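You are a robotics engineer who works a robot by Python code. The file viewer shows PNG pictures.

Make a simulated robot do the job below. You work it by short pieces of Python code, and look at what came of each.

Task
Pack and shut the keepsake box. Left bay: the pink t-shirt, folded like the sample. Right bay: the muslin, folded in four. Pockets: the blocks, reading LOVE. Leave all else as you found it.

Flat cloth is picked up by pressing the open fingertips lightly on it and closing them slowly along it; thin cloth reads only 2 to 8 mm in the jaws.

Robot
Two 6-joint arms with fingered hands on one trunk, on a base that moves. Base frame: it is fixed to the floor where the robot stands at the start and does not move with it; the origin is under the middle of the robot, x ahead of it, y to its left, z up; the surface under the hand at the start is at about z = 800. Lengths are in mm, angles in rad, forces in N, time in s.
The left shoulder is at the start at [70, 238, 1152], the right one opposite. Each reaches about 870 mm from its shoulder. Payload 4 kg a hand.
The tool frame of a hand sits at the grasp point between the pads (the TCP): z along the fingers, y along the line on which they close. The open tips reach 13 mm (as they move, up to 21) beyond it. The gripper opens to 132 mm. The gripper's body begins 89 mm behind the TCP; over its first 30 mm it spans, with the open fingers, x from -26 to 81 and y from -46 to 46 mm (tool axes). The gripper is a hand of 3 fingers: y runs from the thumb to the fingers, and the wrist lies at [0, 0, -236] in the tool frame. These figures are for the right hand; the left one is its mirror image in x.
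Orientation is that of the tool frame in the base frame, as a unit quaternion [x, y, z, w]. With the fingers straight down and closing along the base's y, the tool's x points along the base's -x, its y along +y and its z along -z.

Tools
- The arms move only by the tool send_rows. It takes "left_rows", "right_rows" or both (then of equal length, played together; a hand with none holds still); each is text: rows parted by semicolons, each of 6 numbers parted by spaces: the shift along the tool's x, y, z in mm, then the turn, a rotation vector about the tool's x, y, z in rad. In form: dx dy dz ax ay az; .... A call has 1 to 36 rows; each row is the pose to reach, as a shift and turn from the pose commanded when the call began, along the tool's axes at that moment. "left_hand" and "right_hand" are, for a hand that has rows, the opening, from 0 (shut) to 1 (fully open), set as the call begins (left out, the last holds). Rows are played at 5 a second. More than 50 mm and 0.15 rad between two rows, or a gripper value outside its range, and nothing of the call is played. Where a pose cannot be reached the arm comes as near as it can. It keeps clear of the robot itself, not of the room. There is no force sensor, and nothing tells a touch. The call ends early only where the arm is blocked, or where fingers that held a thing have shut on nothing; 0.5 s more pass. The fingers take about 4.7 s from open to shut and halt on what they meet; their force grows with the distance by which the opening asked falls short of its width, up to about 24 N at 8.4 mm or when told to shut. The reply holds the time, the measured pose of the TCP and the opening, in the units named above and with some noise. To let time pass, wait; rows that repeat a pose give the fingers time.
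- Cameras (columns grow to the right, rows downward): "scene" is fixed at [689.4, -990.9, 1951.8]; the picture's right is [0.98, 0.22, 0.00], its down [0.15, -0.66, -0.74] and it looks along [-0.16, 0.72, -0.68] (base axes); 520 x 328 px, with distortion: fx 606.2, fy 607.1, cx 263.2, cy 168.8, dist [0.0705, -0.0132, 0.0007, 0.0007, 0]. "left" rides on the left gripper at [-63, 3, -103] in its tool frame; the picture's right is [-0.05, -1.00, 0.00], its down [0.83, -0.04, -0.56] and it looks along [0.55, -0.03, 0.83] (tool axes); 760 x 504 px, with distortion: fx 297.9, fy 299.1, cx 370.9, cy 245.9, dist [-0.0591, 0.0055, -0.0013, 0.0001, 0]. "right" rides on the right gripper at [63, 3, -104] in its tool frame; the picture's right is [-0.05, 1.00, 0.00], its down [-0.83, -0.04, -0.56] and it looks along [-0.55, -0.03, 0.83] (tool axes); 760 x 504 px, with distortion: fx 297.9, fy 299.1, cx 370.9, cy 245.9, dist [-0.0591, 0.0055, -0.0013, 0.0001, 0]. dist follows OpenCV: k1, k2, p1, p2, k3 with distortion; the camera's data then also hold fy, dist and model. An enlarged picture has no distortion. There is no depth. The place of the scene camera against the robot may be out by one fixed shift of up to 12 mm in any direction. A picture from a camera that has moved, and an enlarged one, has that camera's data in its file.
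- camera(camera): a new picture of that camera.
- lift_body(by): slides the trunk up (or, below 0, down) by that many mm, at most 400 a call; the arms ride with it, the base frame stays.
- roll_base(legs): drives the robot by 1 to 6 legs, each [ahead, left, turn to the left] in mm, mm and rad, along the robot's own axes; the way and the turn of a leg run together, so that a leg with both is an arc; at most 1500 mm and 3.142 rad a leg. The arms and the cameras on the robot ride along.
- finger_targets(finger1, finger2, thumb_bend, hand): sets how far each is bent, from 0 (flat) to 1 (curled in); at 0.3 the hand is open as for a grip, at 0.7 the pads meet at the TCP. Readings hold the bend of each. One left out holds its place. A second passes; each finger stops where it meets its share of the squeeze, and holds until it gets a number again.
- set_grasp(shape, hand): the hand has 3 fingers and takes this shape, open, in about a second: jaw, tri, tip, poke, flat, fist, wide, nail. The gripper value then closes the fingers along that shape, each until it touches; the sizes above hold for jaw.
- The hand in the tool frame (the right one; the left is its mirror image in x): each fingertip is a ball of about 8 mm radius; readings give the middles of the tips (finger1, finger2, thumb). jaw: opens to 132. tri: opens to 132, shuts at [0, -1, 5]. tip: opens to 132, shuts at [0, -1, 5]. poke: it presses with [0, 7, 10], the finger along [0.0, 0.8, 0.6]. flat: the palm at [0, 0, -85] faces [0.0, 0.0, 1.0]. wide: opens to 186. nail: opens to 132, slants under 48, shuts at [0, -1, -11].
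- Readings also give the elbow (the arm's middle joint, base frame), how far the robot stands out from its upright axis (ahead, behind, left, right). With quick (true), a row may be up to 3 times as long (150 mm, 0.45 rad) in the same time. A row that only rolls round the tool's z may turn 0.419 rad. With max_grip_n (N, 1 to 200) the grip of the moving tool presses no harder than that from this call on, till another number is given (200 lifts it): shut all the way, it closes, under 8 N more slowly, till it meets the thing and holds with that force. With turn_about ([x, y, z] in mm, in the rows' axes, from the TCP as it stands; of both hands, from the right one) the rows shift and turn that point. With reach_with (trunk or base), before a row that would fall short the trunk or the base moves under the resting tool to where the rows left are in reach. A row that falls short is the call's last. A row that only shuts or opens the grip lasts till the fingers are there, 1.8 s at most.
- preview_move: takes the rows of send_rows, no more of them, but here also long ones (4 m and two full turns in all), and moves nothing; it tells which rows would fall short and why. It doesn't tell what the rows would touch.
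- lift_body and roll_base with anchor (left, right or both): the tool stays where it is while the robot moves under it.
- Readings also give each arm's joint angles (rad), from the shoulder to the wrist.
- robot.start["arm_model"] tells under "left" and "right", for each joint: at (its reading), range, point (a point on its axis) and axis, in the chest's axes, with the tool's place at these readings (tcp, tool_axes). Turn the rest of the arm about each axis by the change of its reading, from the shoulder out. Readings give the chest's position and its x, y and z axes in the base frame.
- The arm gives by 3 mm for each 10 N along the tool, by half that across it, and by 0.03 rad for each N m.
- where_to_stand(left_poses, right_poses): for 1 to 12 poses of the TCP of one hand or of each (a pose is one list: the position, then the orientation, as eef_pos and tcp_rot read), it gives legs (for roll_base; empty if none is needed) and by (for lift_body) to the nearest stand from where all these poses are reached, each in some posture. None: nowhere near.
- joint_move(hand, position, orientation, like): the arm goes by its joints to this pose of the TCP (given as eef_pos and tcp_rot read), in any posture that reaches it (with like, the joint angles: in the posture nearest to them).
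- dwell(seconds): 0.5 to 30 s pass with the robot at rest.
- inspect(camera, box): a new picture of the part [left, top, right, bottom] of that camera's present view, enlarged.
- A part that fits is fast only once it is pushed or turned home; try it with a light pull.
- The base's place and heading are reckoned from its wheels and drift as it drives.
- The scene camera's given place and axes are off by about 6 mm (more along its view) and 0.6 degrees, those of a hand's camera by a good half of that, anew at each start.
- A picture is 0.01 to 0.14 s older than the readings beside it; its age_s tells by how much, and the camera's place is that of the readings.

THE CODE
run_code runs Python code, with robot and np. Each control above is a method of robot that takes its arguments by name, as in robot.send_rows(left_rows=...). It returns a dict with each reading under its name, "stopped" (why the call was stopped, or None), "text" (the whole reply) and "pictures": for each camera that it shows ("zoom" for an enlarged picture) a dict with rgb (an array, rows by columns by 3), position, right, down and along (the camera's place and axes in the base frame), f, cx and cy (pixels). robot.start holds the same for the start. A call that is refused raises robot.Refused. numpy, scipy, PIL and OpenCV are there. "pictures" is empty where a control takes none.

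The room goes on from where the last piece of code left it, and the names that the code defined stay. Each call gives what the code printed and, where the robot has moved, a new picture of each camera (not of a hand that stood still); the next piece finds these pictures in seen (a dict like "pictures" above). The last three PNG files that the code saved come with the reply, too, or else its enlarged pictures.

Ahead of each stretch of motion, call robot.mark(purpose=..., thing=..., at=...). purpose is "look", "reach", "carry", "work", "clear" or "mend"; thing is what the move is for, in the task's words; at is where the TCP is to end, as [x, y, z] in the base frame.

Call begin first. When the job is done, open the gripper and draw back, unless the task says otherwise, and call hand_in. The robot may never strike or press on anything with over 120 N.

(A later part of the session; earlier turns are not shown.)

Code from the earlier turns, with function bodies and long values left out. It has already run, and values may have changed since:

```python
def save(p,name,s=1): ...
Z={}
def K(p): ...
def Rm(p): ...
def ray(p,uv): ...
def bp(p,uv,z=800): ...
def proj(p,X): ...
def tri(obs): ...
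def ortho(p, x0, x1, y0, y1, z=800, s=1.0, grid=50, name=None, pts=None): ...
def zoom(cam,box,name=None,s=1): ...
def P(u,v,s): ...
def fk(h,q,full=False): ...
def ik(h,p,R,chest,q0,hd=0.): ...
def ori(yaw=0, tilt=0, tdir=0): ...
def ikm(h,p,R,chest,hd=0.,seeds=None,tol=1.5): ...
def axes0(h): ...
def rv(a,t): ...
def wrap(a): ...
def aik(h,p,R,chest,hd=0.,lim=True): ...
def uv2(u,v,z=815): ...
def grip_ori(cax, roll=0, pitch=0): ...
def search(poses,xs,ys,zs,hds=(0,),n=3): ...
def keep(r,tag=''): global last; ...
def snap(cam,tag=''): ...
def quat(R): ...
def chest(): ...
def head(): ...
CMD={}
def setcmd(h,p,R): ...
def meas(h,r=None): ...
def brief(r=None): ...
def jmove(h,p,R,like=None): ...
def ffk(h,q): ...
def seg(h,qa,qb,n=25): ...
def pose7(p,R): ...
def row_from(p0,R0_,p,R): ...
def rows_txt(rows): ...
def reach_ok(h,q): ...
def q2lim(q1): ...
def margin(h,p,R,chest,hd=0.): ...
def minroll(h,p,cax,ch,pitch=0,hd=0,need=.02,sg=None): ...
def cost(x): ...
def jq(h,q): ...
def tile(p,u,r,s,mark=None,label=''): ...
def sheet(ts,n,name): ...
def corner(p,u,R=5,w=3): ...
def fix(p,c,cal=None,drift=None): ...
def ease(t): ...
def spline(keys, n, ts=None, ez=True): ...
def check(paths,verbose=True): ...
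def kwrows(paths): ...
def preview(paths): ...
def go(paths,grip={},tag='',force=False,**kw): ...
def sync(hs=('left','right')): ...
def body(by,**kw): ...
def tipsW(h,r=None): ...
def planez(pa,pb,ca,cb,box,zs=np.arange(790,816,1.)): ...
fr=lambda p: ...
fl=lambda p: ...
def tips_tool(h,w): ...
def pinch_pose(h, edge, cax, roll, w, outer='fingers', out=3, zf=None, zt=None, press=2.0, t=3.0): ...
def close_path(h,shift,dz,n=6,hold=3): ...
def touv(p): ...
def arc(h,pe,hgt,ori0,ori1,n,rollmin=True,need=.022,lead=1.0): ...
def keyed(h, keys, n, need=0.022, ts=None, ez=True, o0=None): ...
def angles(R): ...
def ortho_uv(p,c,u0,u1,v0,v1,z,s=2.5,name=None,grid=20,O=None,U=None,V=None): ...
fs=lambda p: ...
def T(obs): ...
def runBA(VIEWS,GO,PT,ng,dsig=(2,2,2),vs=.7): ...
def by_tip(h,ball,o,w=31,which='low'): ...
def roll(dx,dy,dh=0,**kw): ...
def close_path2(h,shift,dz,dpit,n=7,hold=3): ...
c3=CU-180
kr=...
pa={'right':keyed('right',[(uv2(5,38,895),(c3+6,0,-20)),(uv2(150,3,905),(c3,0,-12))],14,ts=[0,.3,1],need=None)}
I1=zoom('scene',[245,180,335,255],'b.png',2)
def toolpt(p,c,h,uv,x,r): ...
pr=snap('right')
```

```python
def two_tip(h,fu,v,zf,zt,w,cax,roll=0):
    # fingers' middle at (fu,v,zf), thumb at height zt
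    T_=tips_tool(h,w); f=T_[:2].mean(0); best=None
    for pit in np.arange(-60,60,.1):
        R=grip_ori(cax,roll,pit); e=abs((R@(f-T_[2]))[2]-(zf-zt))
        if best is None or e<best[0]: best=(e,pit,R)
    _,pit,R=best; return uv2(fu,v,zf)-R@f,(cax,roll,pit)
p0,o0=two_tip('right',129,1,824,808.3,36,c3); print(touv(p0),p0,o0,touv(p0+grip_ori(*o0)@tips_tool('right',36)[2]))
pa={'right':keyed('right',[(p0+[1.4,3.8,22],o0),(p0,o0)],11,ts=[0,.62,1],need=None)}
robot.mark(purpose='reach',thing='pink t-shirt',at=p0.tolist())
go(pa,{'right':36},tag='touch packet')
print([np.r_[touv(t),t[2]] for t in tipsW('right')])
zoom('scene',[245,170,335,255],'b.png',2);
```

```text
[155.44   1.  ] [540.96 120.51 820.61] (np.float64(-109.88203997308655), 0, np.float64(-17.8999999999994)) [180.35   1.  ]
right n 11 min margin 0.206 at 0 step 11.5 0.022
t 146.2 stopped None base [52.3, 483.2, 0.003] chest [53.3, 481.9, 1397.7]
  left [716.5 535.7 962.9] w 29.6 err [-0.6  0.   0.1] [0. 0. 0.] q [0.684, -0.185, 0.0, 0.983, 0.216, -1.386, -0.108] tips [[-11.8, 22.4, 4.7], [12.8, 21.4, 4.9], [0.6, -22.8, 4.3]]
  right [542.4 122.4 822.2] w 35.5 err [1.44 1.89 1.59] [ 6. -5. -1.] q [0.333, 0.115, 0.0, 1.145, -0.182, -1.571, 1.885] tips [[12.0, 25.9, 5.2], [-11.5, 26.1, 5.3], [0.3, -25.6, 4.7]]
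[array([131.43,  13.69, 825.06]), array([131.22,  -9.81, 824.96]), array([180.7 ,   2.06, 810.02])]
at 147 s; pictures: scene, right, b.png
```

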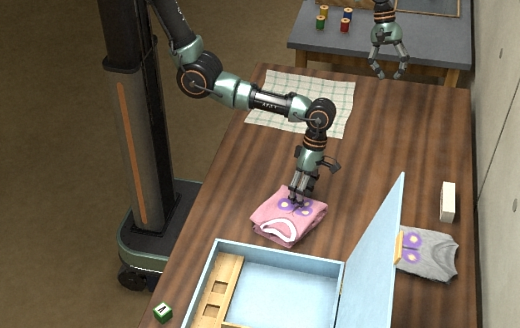

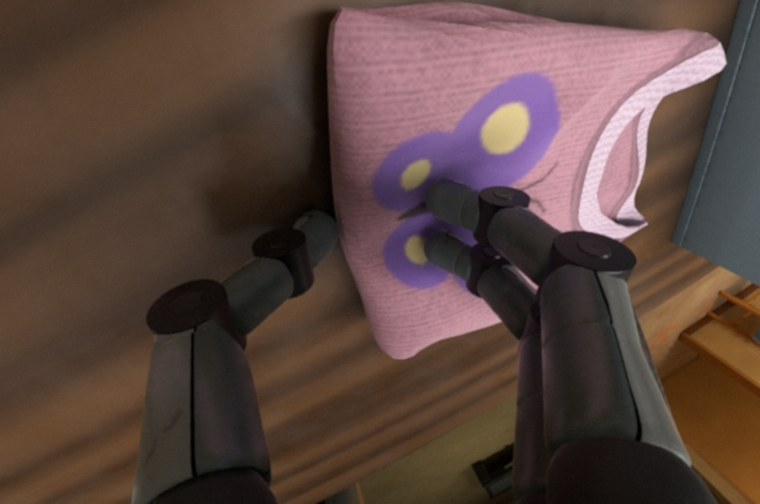

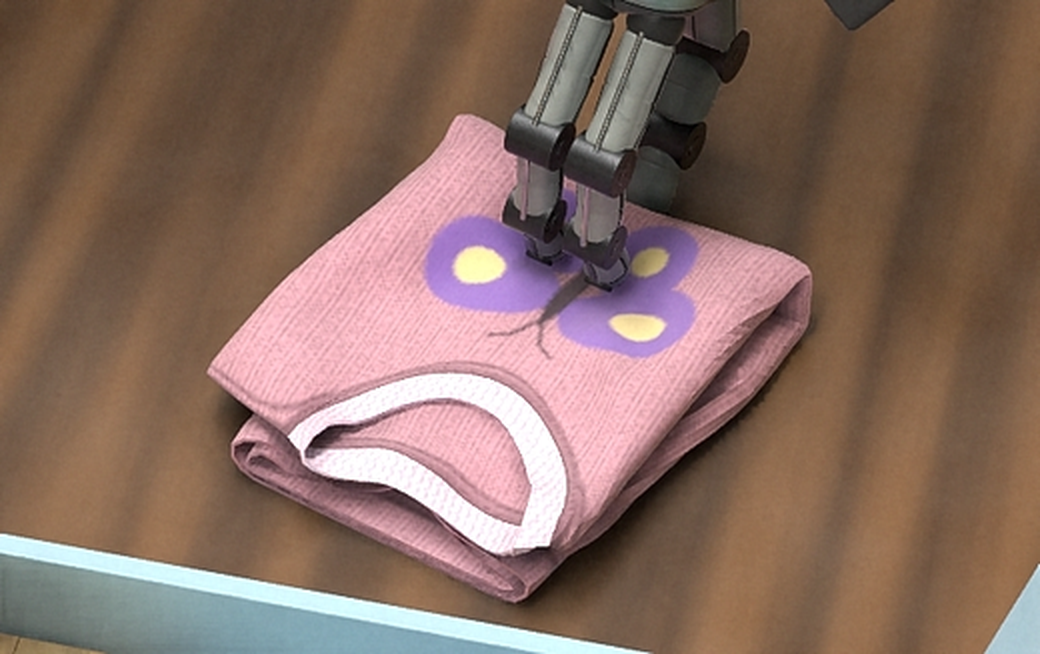

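```python
rows=[]
for i in range(1,10):
    w=max(4,36-5.4*i); f=(36-w)/32
    p,o=two_tip('right',129,1,824-2.5*f,808.6,w,c3); rows.append((p,grip_ori(*o)))
print(o,touv(p))
robot.mark(purpose='work',thing='pink t-shirt',at=p.tolist())
go({'right':rows},{'right':0},tag='close packet')
print([np.r_[touv(t),t[2]] for t in tipsW('right')])
zoom('scene',[245,170,335,255],'b.png',2);zoom('right',[270,110,490,330],'a.png',1.3);
```

```text
(np.float64(-109.88203997308655), 0, np.float64(-38.599999999999696)) [140.03   1.  ]
right n 9 min margin 0.136 at 5 step 2.6 0.122
t 149.8 stopped None base [52.3, 483.2, 0.003] chest [54.1, 481.6, 1397.7]
  left [717.  535.6 962.7] w 29.6 err [-0.1 -0.1 -0.1] [0. 0. 0.] q [0.684, -0.187, 0.0, 0.986, 0.216, -1.386, -0.108] tips [[-11.8, 22.4, 4.7], [12.8, 21.4, 4.9], [0.6, -22.8, 4.3]]
  right [536.8 107.  818.9] w 0.0 err [ 1.08  0.98 -0.07] [ 3.  1. -3.] q [0.466, -0.002, 0.0, 0.813, -0.625, -1.55, 2.025] tips [[11.6, 6.2, 5.3], [-12.2, 5.5, 6.2], [-0.3, -8.7, 3.7]]
[array([133.13,  13.26, 818.58]), array([133.18, -10.54, 817.48]), array([145.83,   1.38, 810.59])]
at 150 s; pictures: scene, right, b.png, a.png
```

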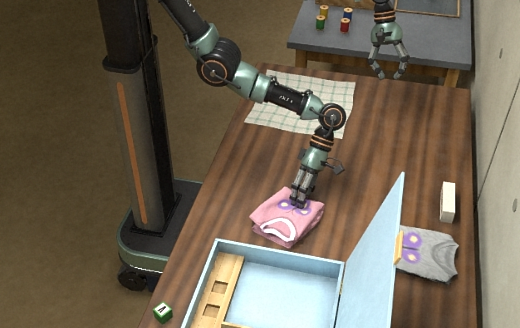

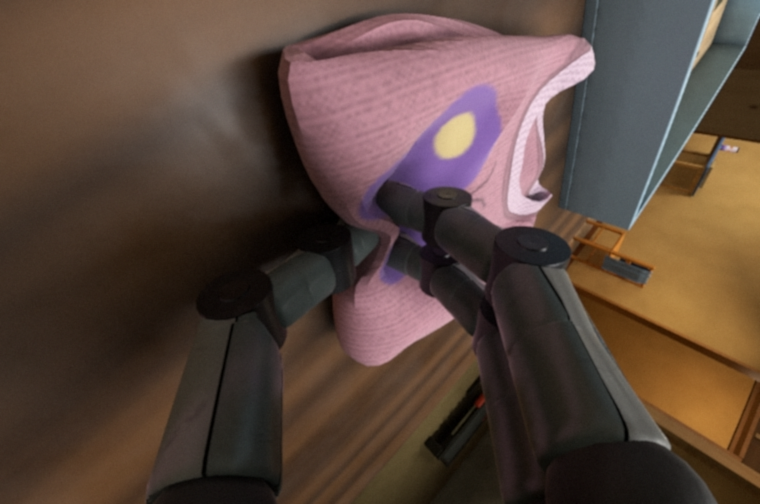

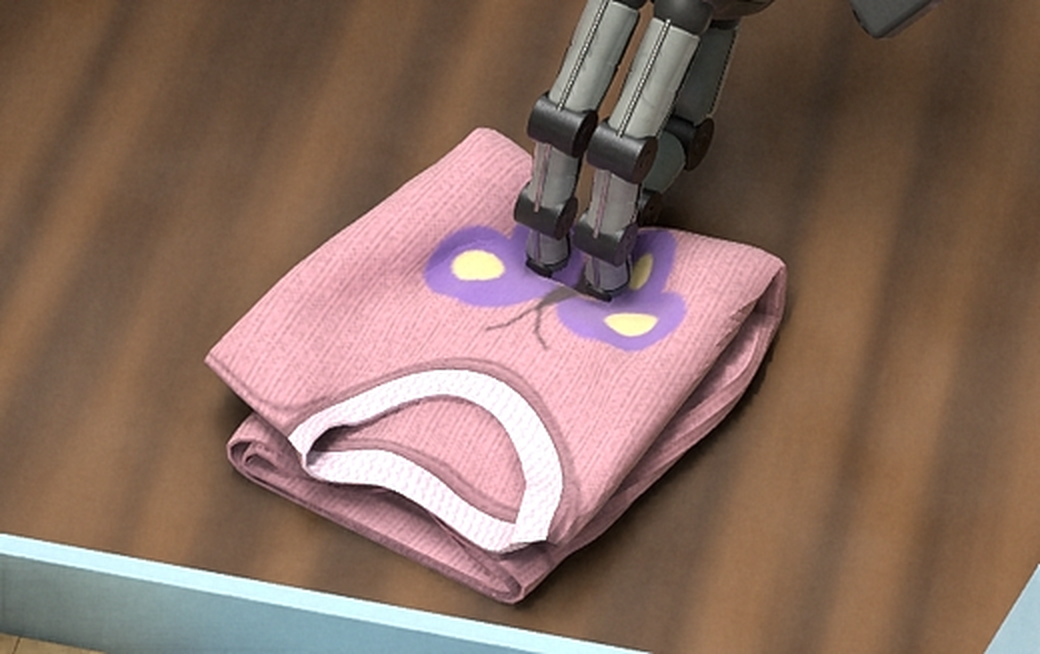

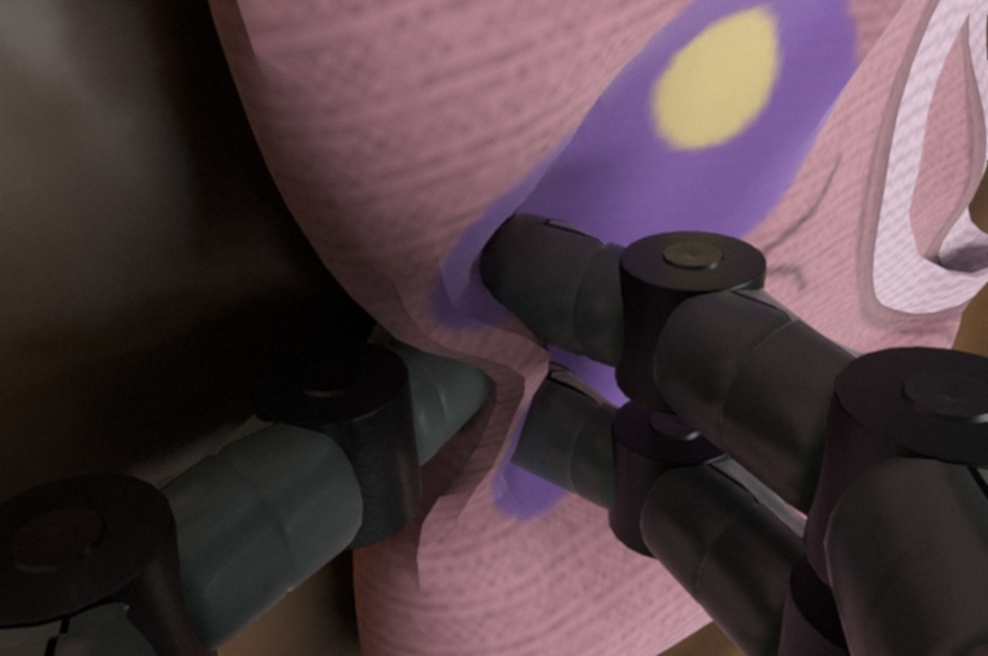

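```python
pa={'right':keyed('right',[(uv2(134,1,860),(c3,0,-32)),(uv2(115,1,935),(c3,0,-16))],12,ts=[0,.42,1],need=None)}
robot.mark(purpose='carry',thing='pink t-shirt',at=[506,-201,828])
go(pa,tag='lift packet')
zoom('scene',[235,150,345,255],'b.png',2);
```

```text
right n 12 min margin 0.1 at 11 step 13.8 0.049
t 153.1 stopped None base [52.3, 483.2, 0.003] chest [54.0, 480.9, 1397.6]
  left [716.9 535.1 962.8] w 29.6 err [-0.2 -0.6  0. ] [ 3. -0.  0.] q [0.684, -0.185, 0.0, 0.984, 0.216, -1.386, -0.108] tips [[-11.8, 22.4, 4.7], [12.8, 21.4, 4.9], [0.6, -22.8, 4.3]]
  right [527.7  82.2 934.9] w 0.0 err [ 0.49 -0.29 -0.1 ] [-3.  5.  3.] q [0.284, 0.281, 0.0, 1.545, -0.005, -1.915, 1.824] tips [[11.9, 4.8, 4.5], [-12.2, 5.5, 6.2], [-0.3, -8.7, 3.7]]
at 153 s; pictures: scene, right, b.png
```

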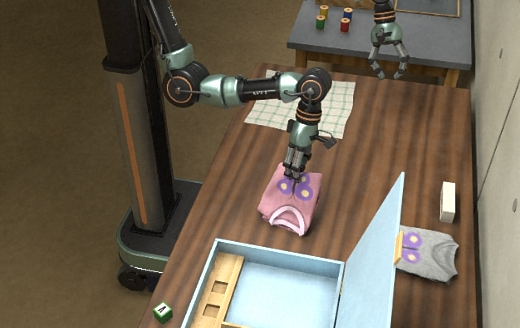

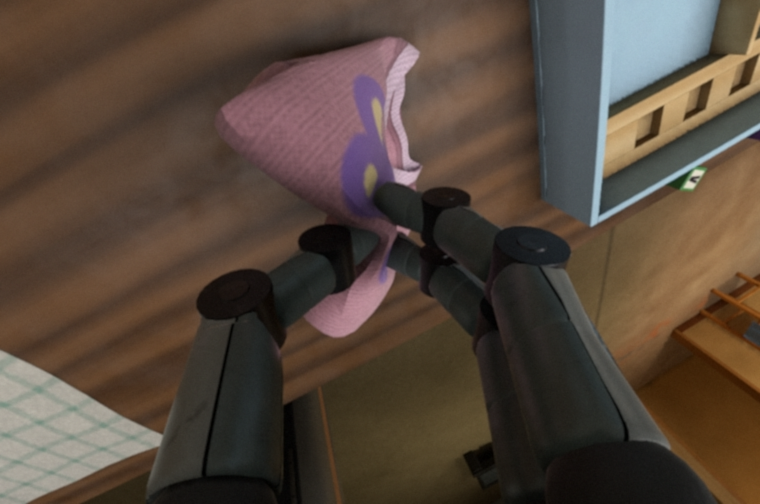

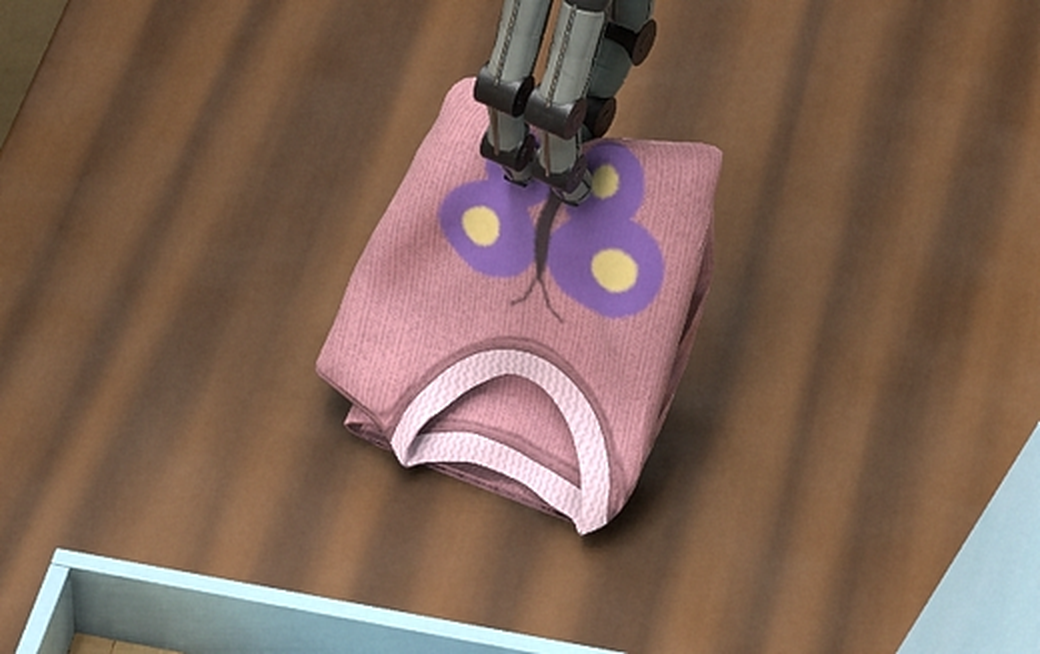

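```python
body(92)
zoom('scene',[225,120,355,245],'b.png',2)
roll(0,-283)
pa={'right':keyed('right',[(np.array([590,-200,1022.]),(0,0,-18))],19,need=None)}
check(pa);print(preview(pa))
```

```text
t 154.7 stopped None base [52.3, 483.2, 0.003] chest [54.3, 480.8, 1489.5]
  left [ 717.5  535.  1054.1] w 29.6 err [0. 0. 0.] [0. 0. 0.] q [0.686, -0.185, 0.0, 0.981, 0.216, -1.384, -0.108] tips [[-11.8, 22.4, 4.7], [12.8, 21.4, 4.9], [0.6, -22.8, 4.3]]
  right [ 528.1   82.6 1025.9] w 0.0 err [0. 0. 0.] [0. 0. 0.] q [0.279, 0.283, 0.0, 1.548, 0.002, -1.908, 1.827] tips [[11.9, 4.8, 4.5], [-12.2, 5.5, 6.2], [-0.3, -8.7, 3.7]]
t 158.6 stopped None base [52.0, 199.5, 0.004] chest [56.7, 199.7, 1489.5]
  left [ 719.8  254.6 1054.9] w 29.6 err [0. 0. 0.] [0. 0. 0.] q [0.686, -0.187, 0.0, 0.984, 0.216, -1.386, -0.108] tips [[-11.8, 22.4, 4.7], [12.8, 21.4, 4.9], [0.6, -22.8, 4.3]]
  right [ 530.8 -198.6 1026.1] w 0.0 err [0. 0. 0.] [0. 0. 0.] q [0.279, 0.284, 0.0, 1.55, 0.003, -1.909, 1.827] tips [[11.9, 4.8, 4.5], [-12.2, 5.5, 6.2], [-0.3, -8.7, 3.7]]
right n 19 min margin 0.115 at 0 step 4.2 0.135
True
at 159 s; pictures: scene, right, left, b.png
```

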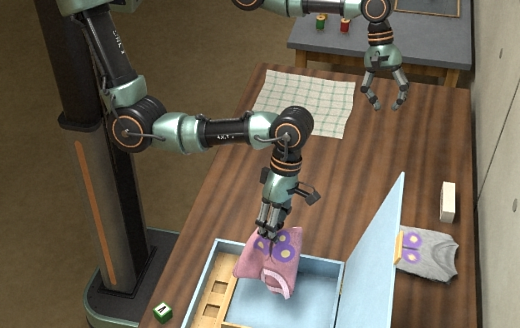

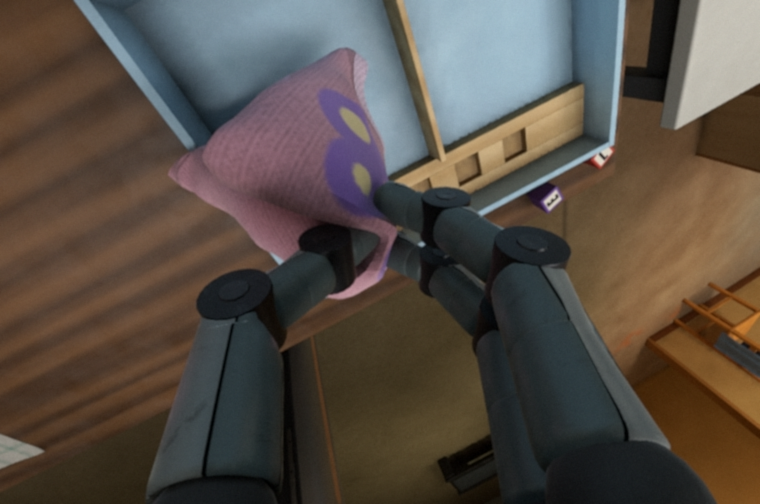

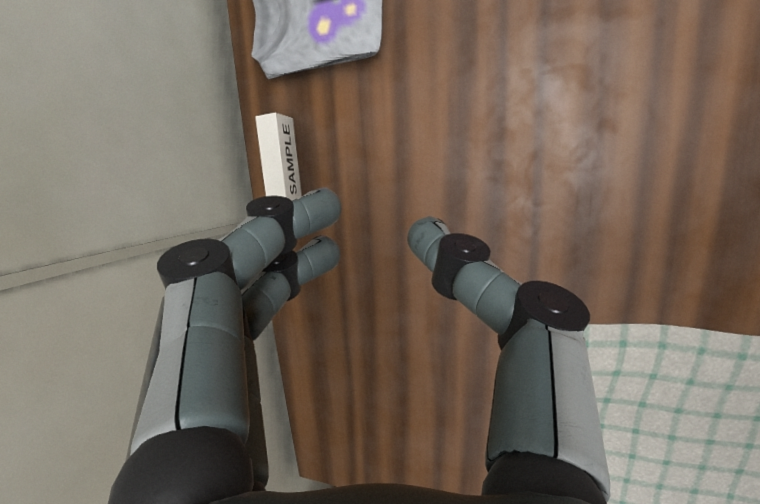

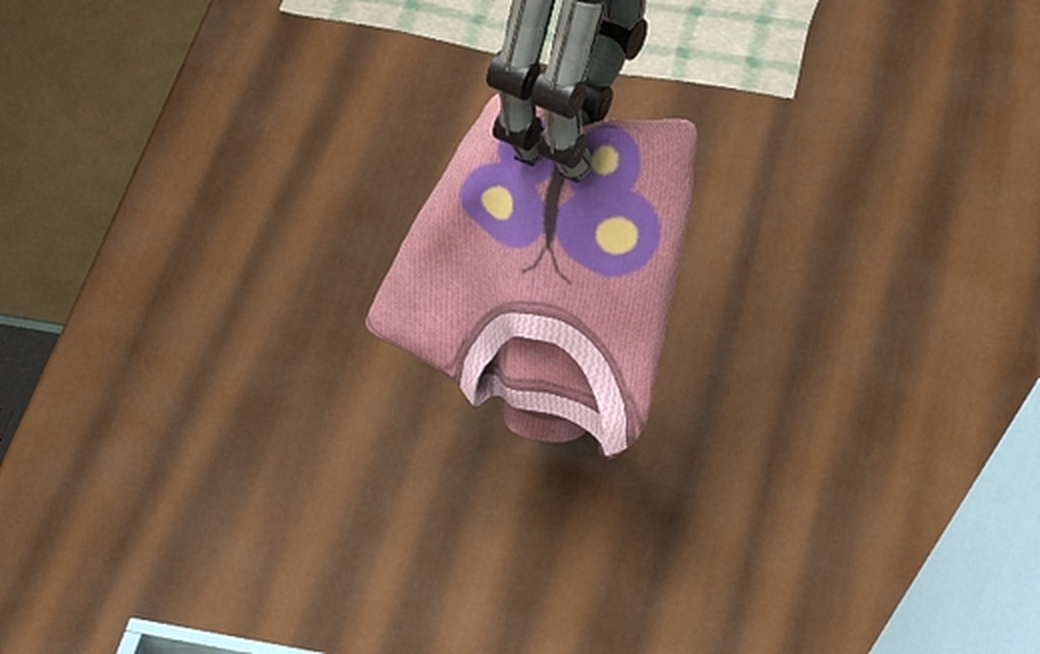

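```python
go(pa,tag='turn packet')
J1=zoom('scene',[230,190,370,328],'b.png',2);J2=snap('right')
ortho(fr(J2),340,720,-520,-60,864.5,2,grid=20,name='a.png');
```

```text
right n 19 min margin 0.115 at 0 step 4.2 0.135
t 165.4 stopped None base [52.0, 199.6, 0.004] chest [56.4, 200.1, 1489.5]
  left [ 719.5  255.5 1054.7] w 29.6 err [-0.3  0.9 -0.2] [0. 0. 0.] q [0.684, -0.185, 0.0, 0.984, 0.216, -1.386, -0.108] tips [[-11.8, 22.4, 4.7], [12.8, 21.4, 4.9], [0.6, -22.8, 4.3]]
  right [ 590.1 -199.  1022.8] w 0.0 err [0.1 1.  0.8] [3. 2. 2.] q [0.164, 0.497, 0.0, 1.595, 0.499, -1.442, 0.014] tips [[11.9, 4.8, 4.5], [-11.3, 5.8, 5.1], [-0.8, -8.2, 4.5]]
at 167 s; pictures: scene, right, b.png, a.png
```

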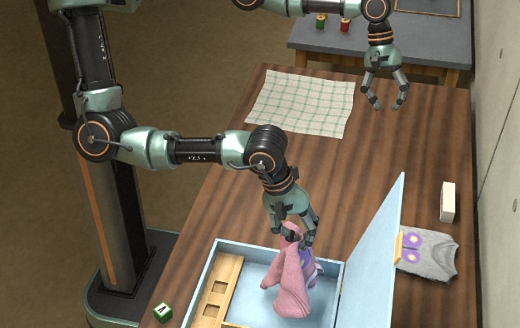

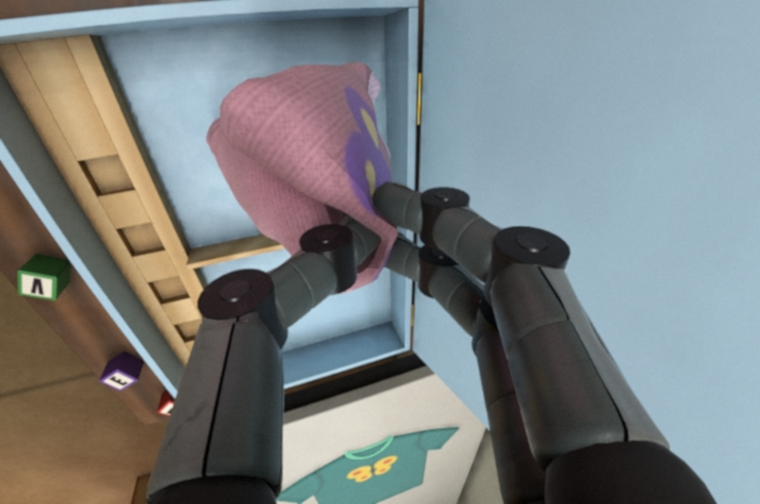

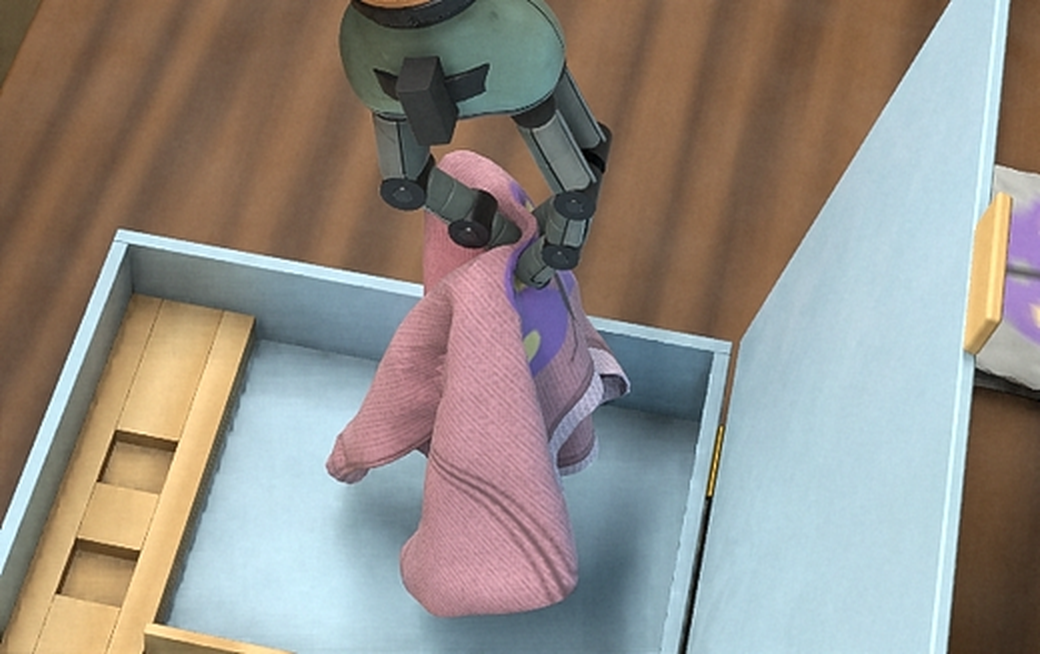

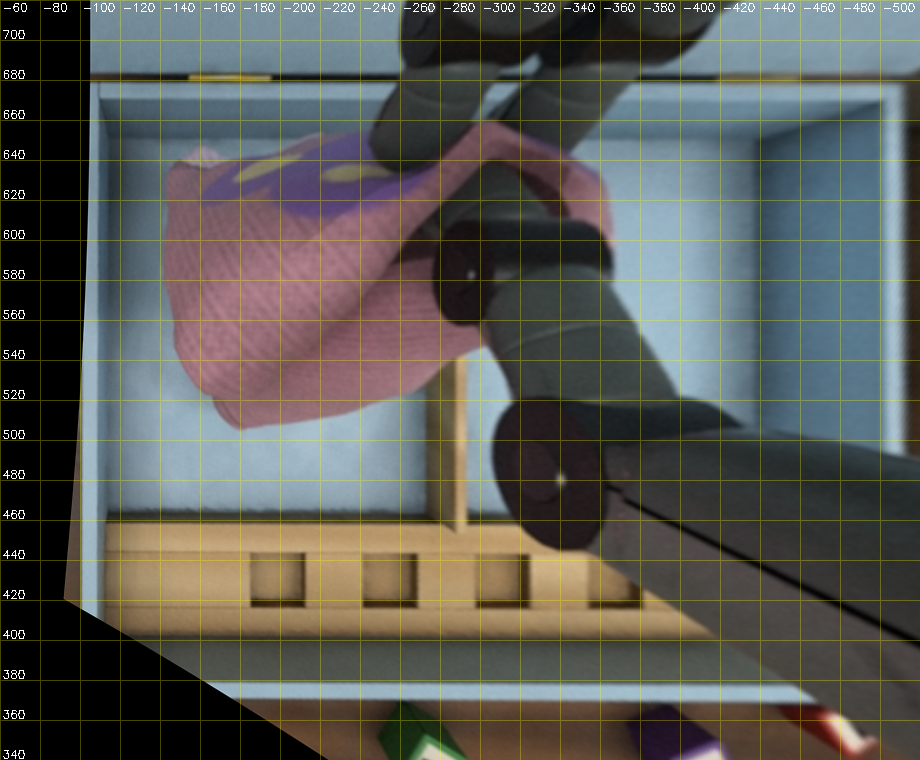

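```python
J3=zoom('right',[190,40,410,300],'a.png',1.3)
print('hem',tri([(fs(J1),P(333,465,2)),(fr(J2),(208,137))]))
print('collar',tri([(fs(J1),P(622,368,2)),(fr(J2),(376,78))]))
J4=zoom('scene',[250,215,340,325],'b.png',2)
for y in (-250,-270): 
    for uv_ in ((490,615),(575,585),(403,560)):
        v=ray(fs(J1),P(*uv_,2))[0]; o_=fs(J1)['position']; print(y,uv_,o_+v*(y-o_[1])/v[1])
```

```text
hem (array([ 500.72, -189.79,  829.29]), [0.28437641161601146, 0.28437641161597127])
collar (array([ 630.65, -153.75,  896.72]), [1.5686192353884238, 1.5686192353883586])
-250 (490, 615) [ 588.29 -250.    822.29]
-250 (575, 585) [ 625.61 -250.    858.61]
-250 (403, 560) [ 547.02 -250.    852.03]
-270 (490, 615) [ 590.96 -270.    852.59]
-270 (575, 585) [ 627.29 -270.    887.94]
-270 (403, 560) [ 550.79 -270.    881.55]
at 168 s; pictures: a.png, b.png
```

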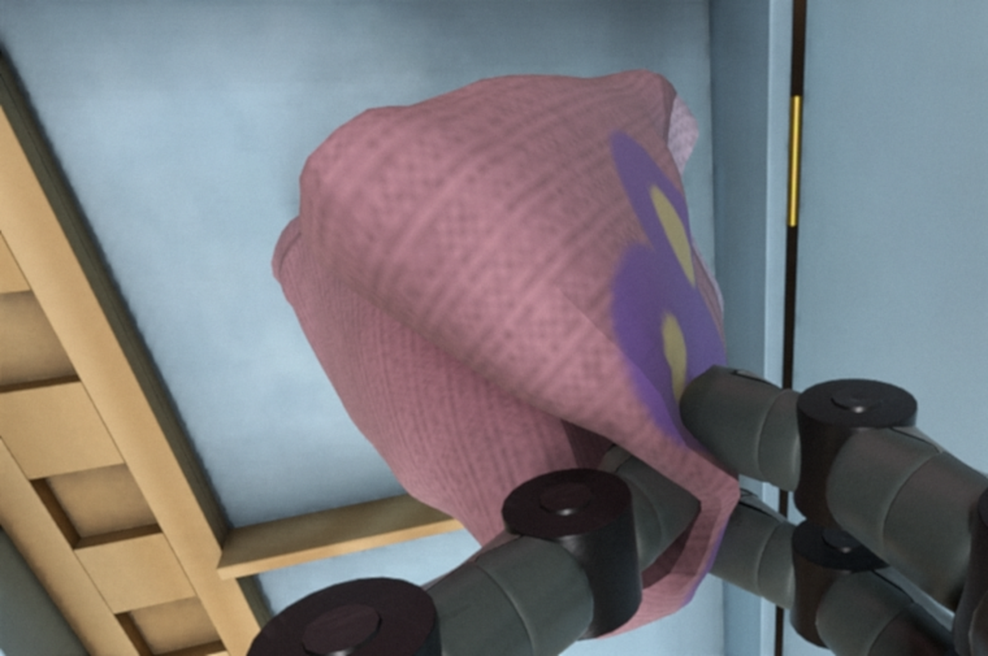

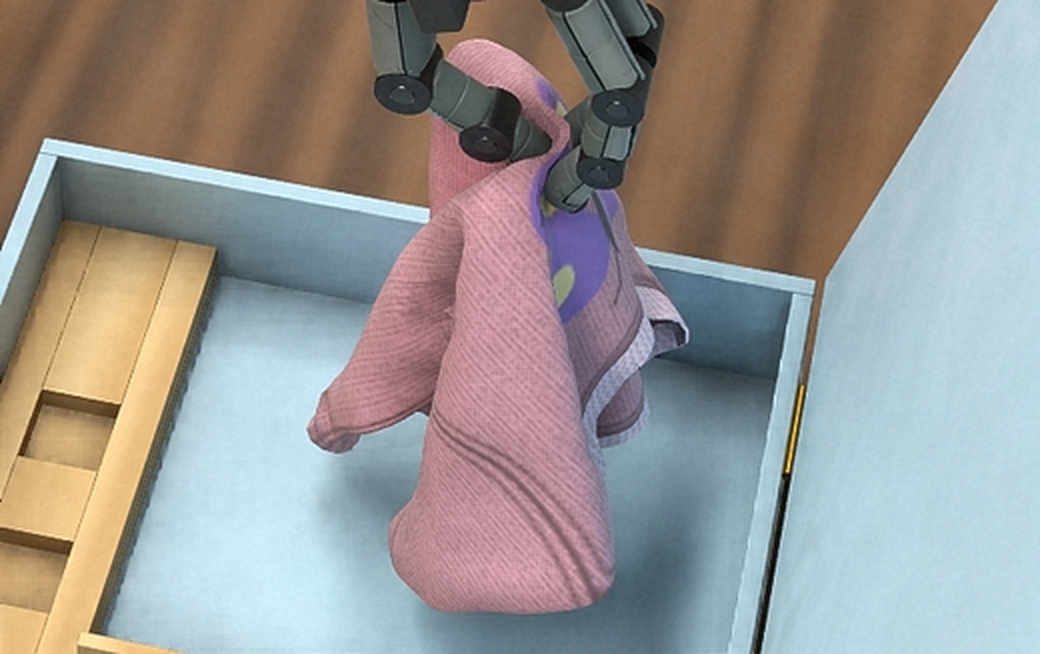

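```python
pa={'right':keyed('right',[(np.array([615,-196,988.]),(0,0,-30)),(np.array([648,-195,955.]),(0,0,-42))],10,ts=[0,.5,1],need=None)}
go(pa,tag='lower packet')
J4=zoom('scene',[255,225,355,328],'b.png',2)
```

```text
right n 10 min margin 0.297 at 9 step 11.9 0.056
t 170.0 stopped None base [52.0, 199.6, 0.004] chest [56.5, 200.2, 1489.5]
  left [ 719.7  255.6 1054.7] w 29.6 err [-0.1  1.  -0.2] [0. 0. 0.] q [0.686, -0.185, 0.0, 0.983, 0.216, -1.386, -0.108] tips [[-11.8, 22.4, 4.7], [12.8, 21.4, 4.9], [0.6, -22.8, 4.3]]
  right [ 647.6 -194.   955. ] w 0.0 err [-0.4  1.   0. ] [-2.  1. -2.] q [0.086, 0.386, 0.0, 1.354, 0.463, -0.724, -0.115] tips [[11.9, 4.8, 4.5], [-11.3, 5.8, 5.1], [-0.8, -8.2, 4.5]]
at 171 s; pictures: scene, right, b.png
```

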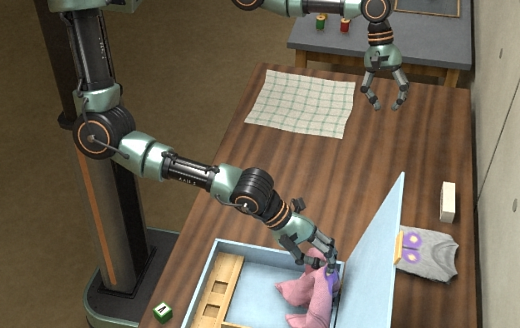

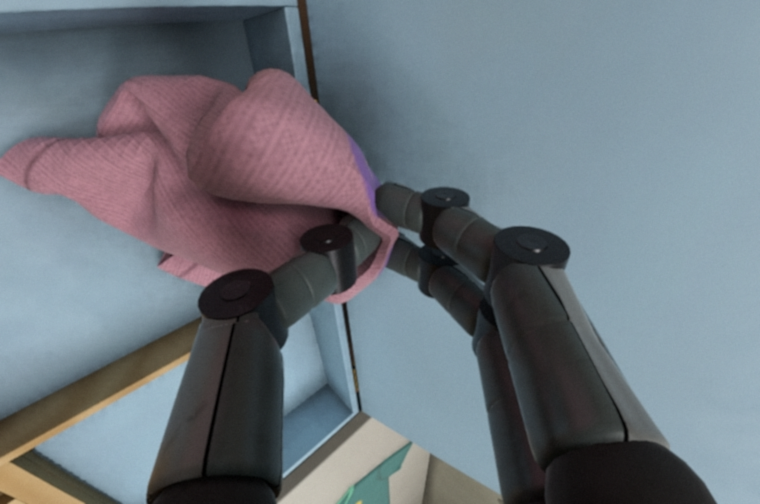

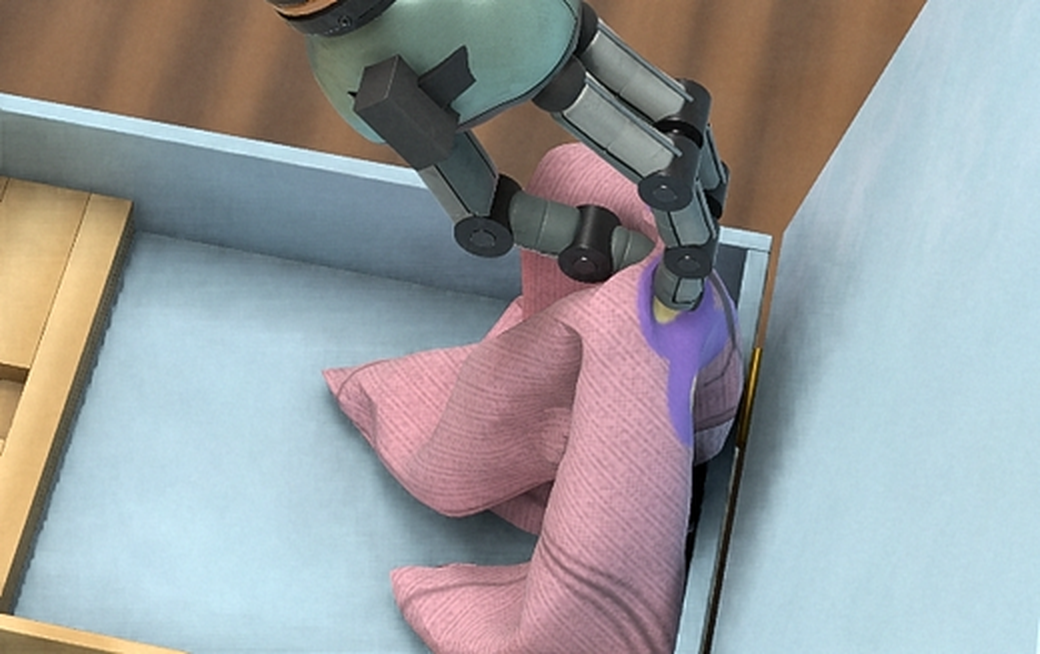

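```python
pa={'right':keyed('right',[(np.array([615,-200,1020.]),(0,0,-30)),(np.array([575,-215,1072.]),(-20,8,-22))],12,ts=[0,.5,1],need=None)}
check(pa)
for o in ((-90,0,0),(-90,20,-5),(-90,-20,-5),(-90,25,-15),(-90,-25,-15)): print(o,grip_ori(*o)[:,2],margin('right',np.array([540,-260,1072.]),grip_ori(*o),chest(),head()))
robot.mark(purpose='mend',thing='pink t-shirt',at=[520,140,830])
go(pa,tag='lift out')
J4=zoom('scene',[235,195,365,328],'b.png',2)
```

```text
right n 12 min margin 0.307 at 0 step 15.5 0.075
(-90, 0, 0) [ 0.  0. -1.] (0.192, array([ 0.29,  0.65,  0.  ,  1.51,  0.64, -1.82,  1.54]))
(-90, 20, -5) [ 0.34 -0.08 -0.94] (0.441, array([-0.06,  0.86,  0.  ,  1.82,  0.71, -1.35,  1.76]))
(-90, -20, -5) [-0.34 -0.08 -0.94] (-0.065, array([ 0.59,  0.44,  0.  ,  1.12,  0.2 , -2.07,  1.35]))
(-90, 25, -15) [ 0.42 -0.23 -0.88] (0.471, array([-0.12,  0.78,  0.  ,  1.92,  0.43, -1.33,  1.78]))
(-90, -25, -15) [-0.42 -0.23 -0.88] (-0.08, array([ 0.63,  0.34,  0.  ,  1.05, -0.08, -2.09,  1.35]))
right n 12 min margin 0.307 at 0 step 15.5 0.075
t 173.4 stopped None base [52.0, 199.6, 0.004] chest [56.0, 199.8, 1489.5]
  left [ 719.4  255.3 1054.8] w 29.6 err [-0.4  0.7 -0.1] [0. 0. 0.] q [0.686, -0.185, 0.0, 0.983, 0.218, -1.386, -0.108] tips [[-11.8, 22.4, 4.7], [12.8, 21.4, 4.9], [0.6, -22.8, 4.3]]
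  right [ 573.9 -213.7 1072.4] w 0.0 err [-1.1  1.3  0.4] [2. 3. 1.] q [0.051, 0.691, 0.0, 1.794, 0.656, -1.389, 0.469] tips [[11.9, 4.8, 4.5], [-11.3, 5.8, 5.1], [-0.8, -8.2, 4.5]]
at 174 s; pictures: scene, right, b.png
```

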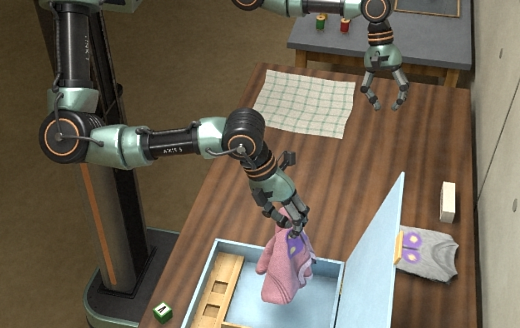

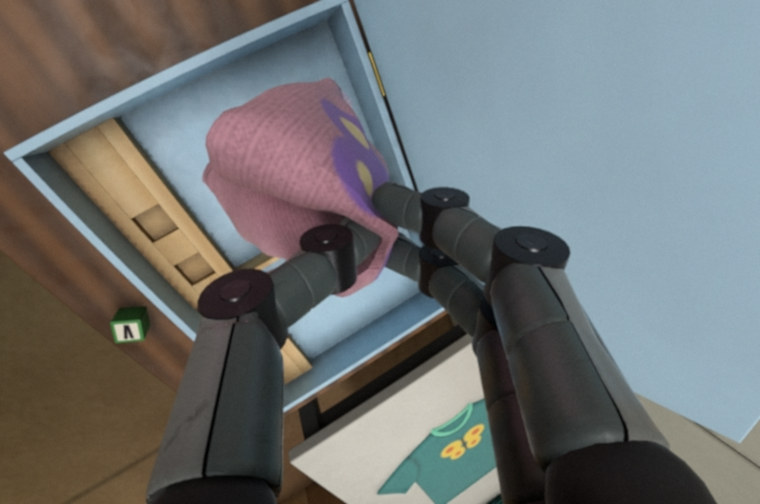

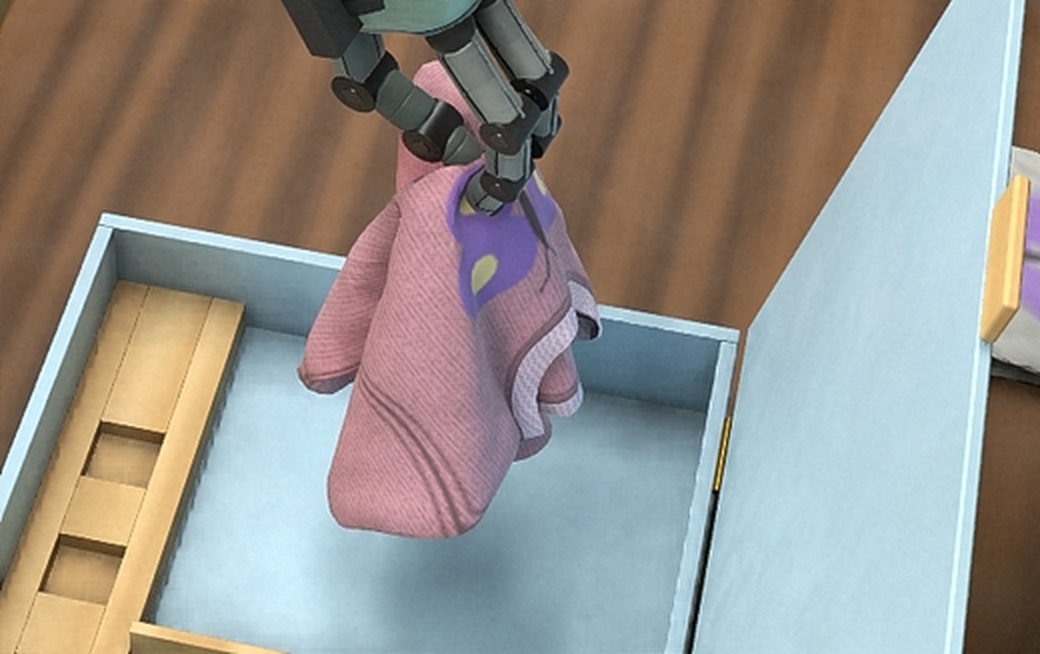

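```python
pa={'right':keyed('right',[(np.array([520,-245,1074.]),(-90,12,-18))],13,need=None)}
go(pa,tag='turn back')
roll(0,225)
J4=zoom('scene',[215,130,355,260],'b.png',2)
```

```text
right n 13 min margin 0.303 at 12 step 6.5 0.124
t 178.0 stopped None base [52.0, 199.6, 0.004] chest [56.0, 200.0, 1489.5]
  left [ 719.4  255.4 1054.8] w 29.6 err [-0.4  0.8 -0.1] [0. 0. 0.] q [0.686, -0.185, 0.0, 0.983, 0.216, -1.386, -0.108] tips [[-11.8, 22.4, 4.7], [12.8, 21.4, 4.9], [0.6, -22.8, 4.3]]
  right [ 519.3 -243.4 1074.3] w 0.0 err [-0.7  1.6  0.3] [-1.  2. -1.] q [0.031, 0.585, 0.0, 1.906, 0.269, -1.714, 1.653] tips [[11.9, 4.8, 4.5], [-12.1, 5.5, 5.5], [-0.8, -8.2, 4.5]]
t 180.6 stopped None base [53.4, 428.4, -0.0] chest [56.2, 429.9, 1489.5]
  left [ 719.8  485.  1054.6] w 29.6 err [0. 0. 0.] [0. 0. 0.] q [0.688, -0.185, 0.0, 0.979, 0.216, -1.384, -0.108] tips [[-11.8, 22.4, 4.7], [12.8, 21.4, 4.9], [0.6, -22.8, 4.3]]
  right [ 519.9  -14.  1075.7] w 0.0 err [0. 0. 0.] [0. 0. 0.] q [0.033, 0.583, 0.0, 1.906, 0.267, -1.716, 1.649] tips [[11.9, 4.8, 4.5], [-12.1, 5.5, 5.5], [-0.8, -8.2, 4.5]]
at 181 s; pictures: scene, right, left, b.png
```

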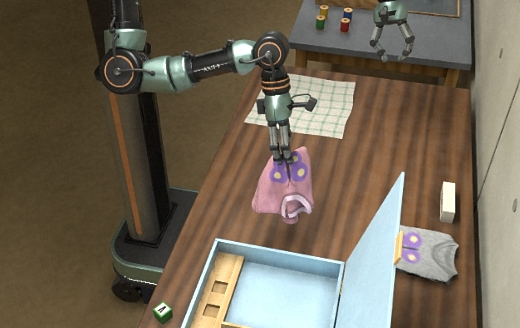

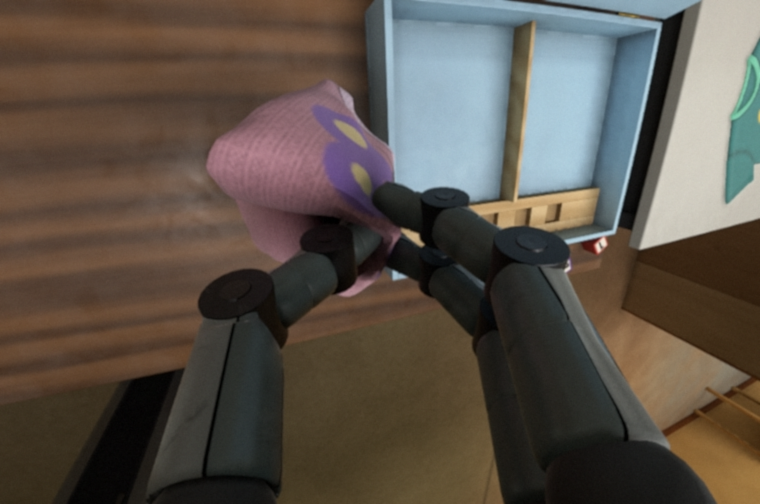

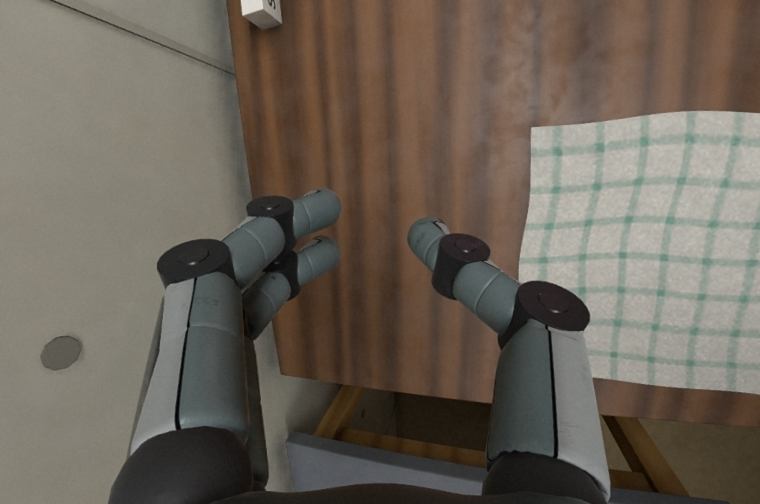

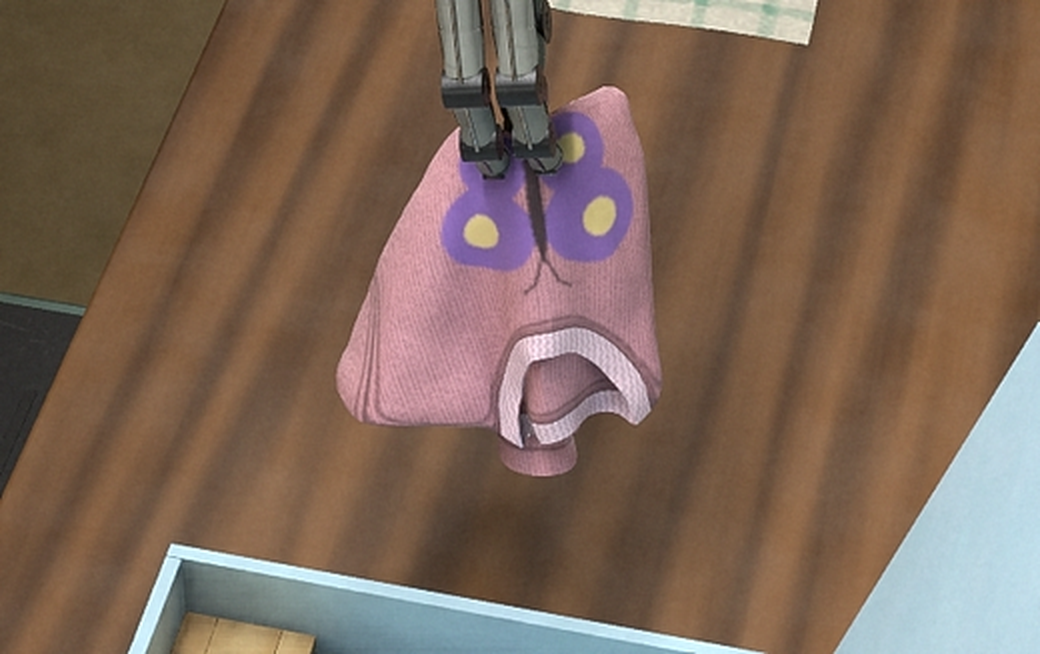

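```python
ks=[(np.array([515,-42,1015.]),(-90,8,-22)),(np.array([515,-25,975.]),(-90,4,-22)),(np.array([515,75,945.]),(-90,0,-22)),(np.array([515,135,890.]),(-90,0,-21)),(np.array([515,166,830.]),(-90,0,-20))]
pa={'right':keyed('right',ks,25,need=None)}
go(pa,tag='lay on table')
J4=zoom('scene',[220,150,350,260],'b.png',2)
```

```text
right n 25 min margin 0.058 at 24 step 22.4 0.028
t 187.5 stopped None base [53.4, 428.3, -0.002] chest [56.4, 428.4, 1489.5]
  left [ 720.1  483.7 1054.5] w 29.6 err [ 0.3 -1.3 -0.1] [0. 0. 0.] q [0.688, -0.185, 0.0, 0.979, 0.218, -1.384, -0.108] tips [[-11.8, 22.4, 4.7], [12.8, 21.4, 4.9], [0.6, -22.8, 4.3]]
  right [515.1 165.5 829.8] w 0.0 err [ 0.1 -0.5 -0.2] [-3. -1.  4.] q [0.23, -0.106, 0.0, 0.998, -0.478, -1.269, 1.747] tips [[11.9, 4.8, 4.5], [-12.1, 5.5, 5.5], [-0.8, -8.2, 4.5]]
at 188 s; pictures: scene, right, b.png
```

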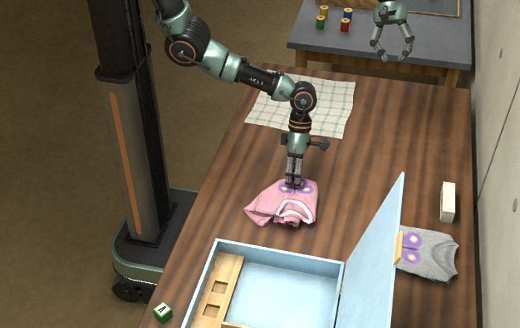

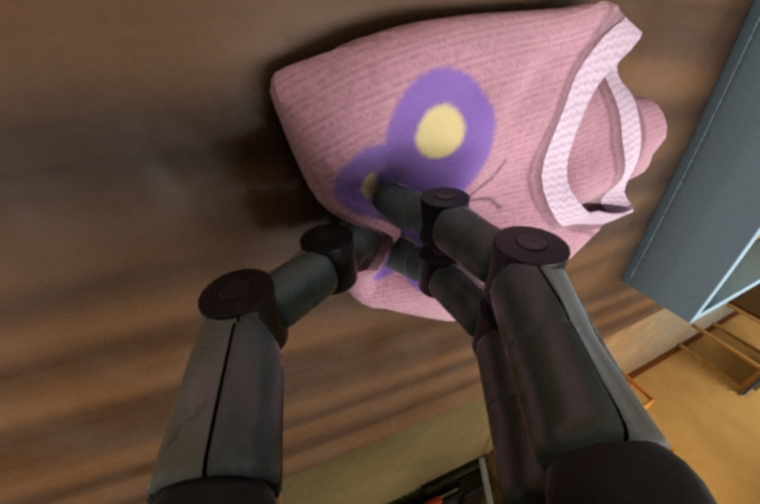

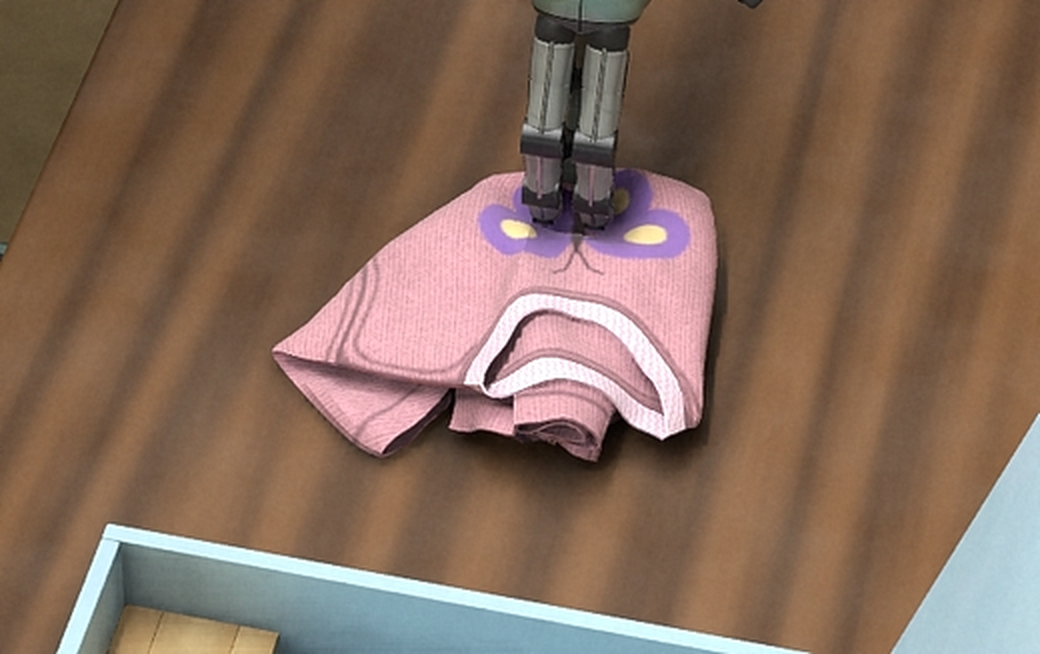

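```python
SO=np.array([515,20,815.]);SU=np.array([0,1.,0]);SV=np.array([1.,0,0]);c3=-90
p0=CMD['right'][0]
pa={'right':keyed('right',[(p0+[0,16,-2],(-90,0,-16)),(p0+[0,18,45],(-90,0,-10)),(np.array([540,40,905.]),(-90,0,0))],20,ts=[0,.33,.55,1],need=None,ez=False)}
go(pa,{'right':36},tag='release on table')
K1=zoom('scene',[230,165,340,245],'b.png',2);K2=snap('right');ortho_uv(K2,'right',-50,220,-150,110,825,3,name='a.png');ortho_uv(K1,'scene',-50,220,-150,110,825,3,name='c.png');
```

```text
right n 20 min margin 0.044 at 2 step 26.7 0.027
t 192.4 stopped None base [53.4, 428.3, -0.002] chest [56.3, 427.7, 1489.5]
  left [ 719.9  483.3 1054.7] w 29.6 err [ 0.1 -1.7  0.1] [ 2.  1. -1.] q [0.686, -0.185, 0.0, 0.981, 0.218, -1.384, -0.108] tips [[-11.8, 22.4, 4.7], [12.8, 21.4, 4.9], [0.6, -22.8, 4.3]]
  right [539.3  38.5 905.2] w 36.7 err [-0.7 -1.5  0.2] [2. 0. 2.] q [0.257, 0.335, 0.0, 1.189, 0.328, -1.463, 1.447] tips [[12.0, 25.9, 4.7], [-12.0, 25.9, 5.0], [-0.4, -27.5, 4.3]]
at 192 s; pictures: scene, right, b.png, a.png, c.png
```

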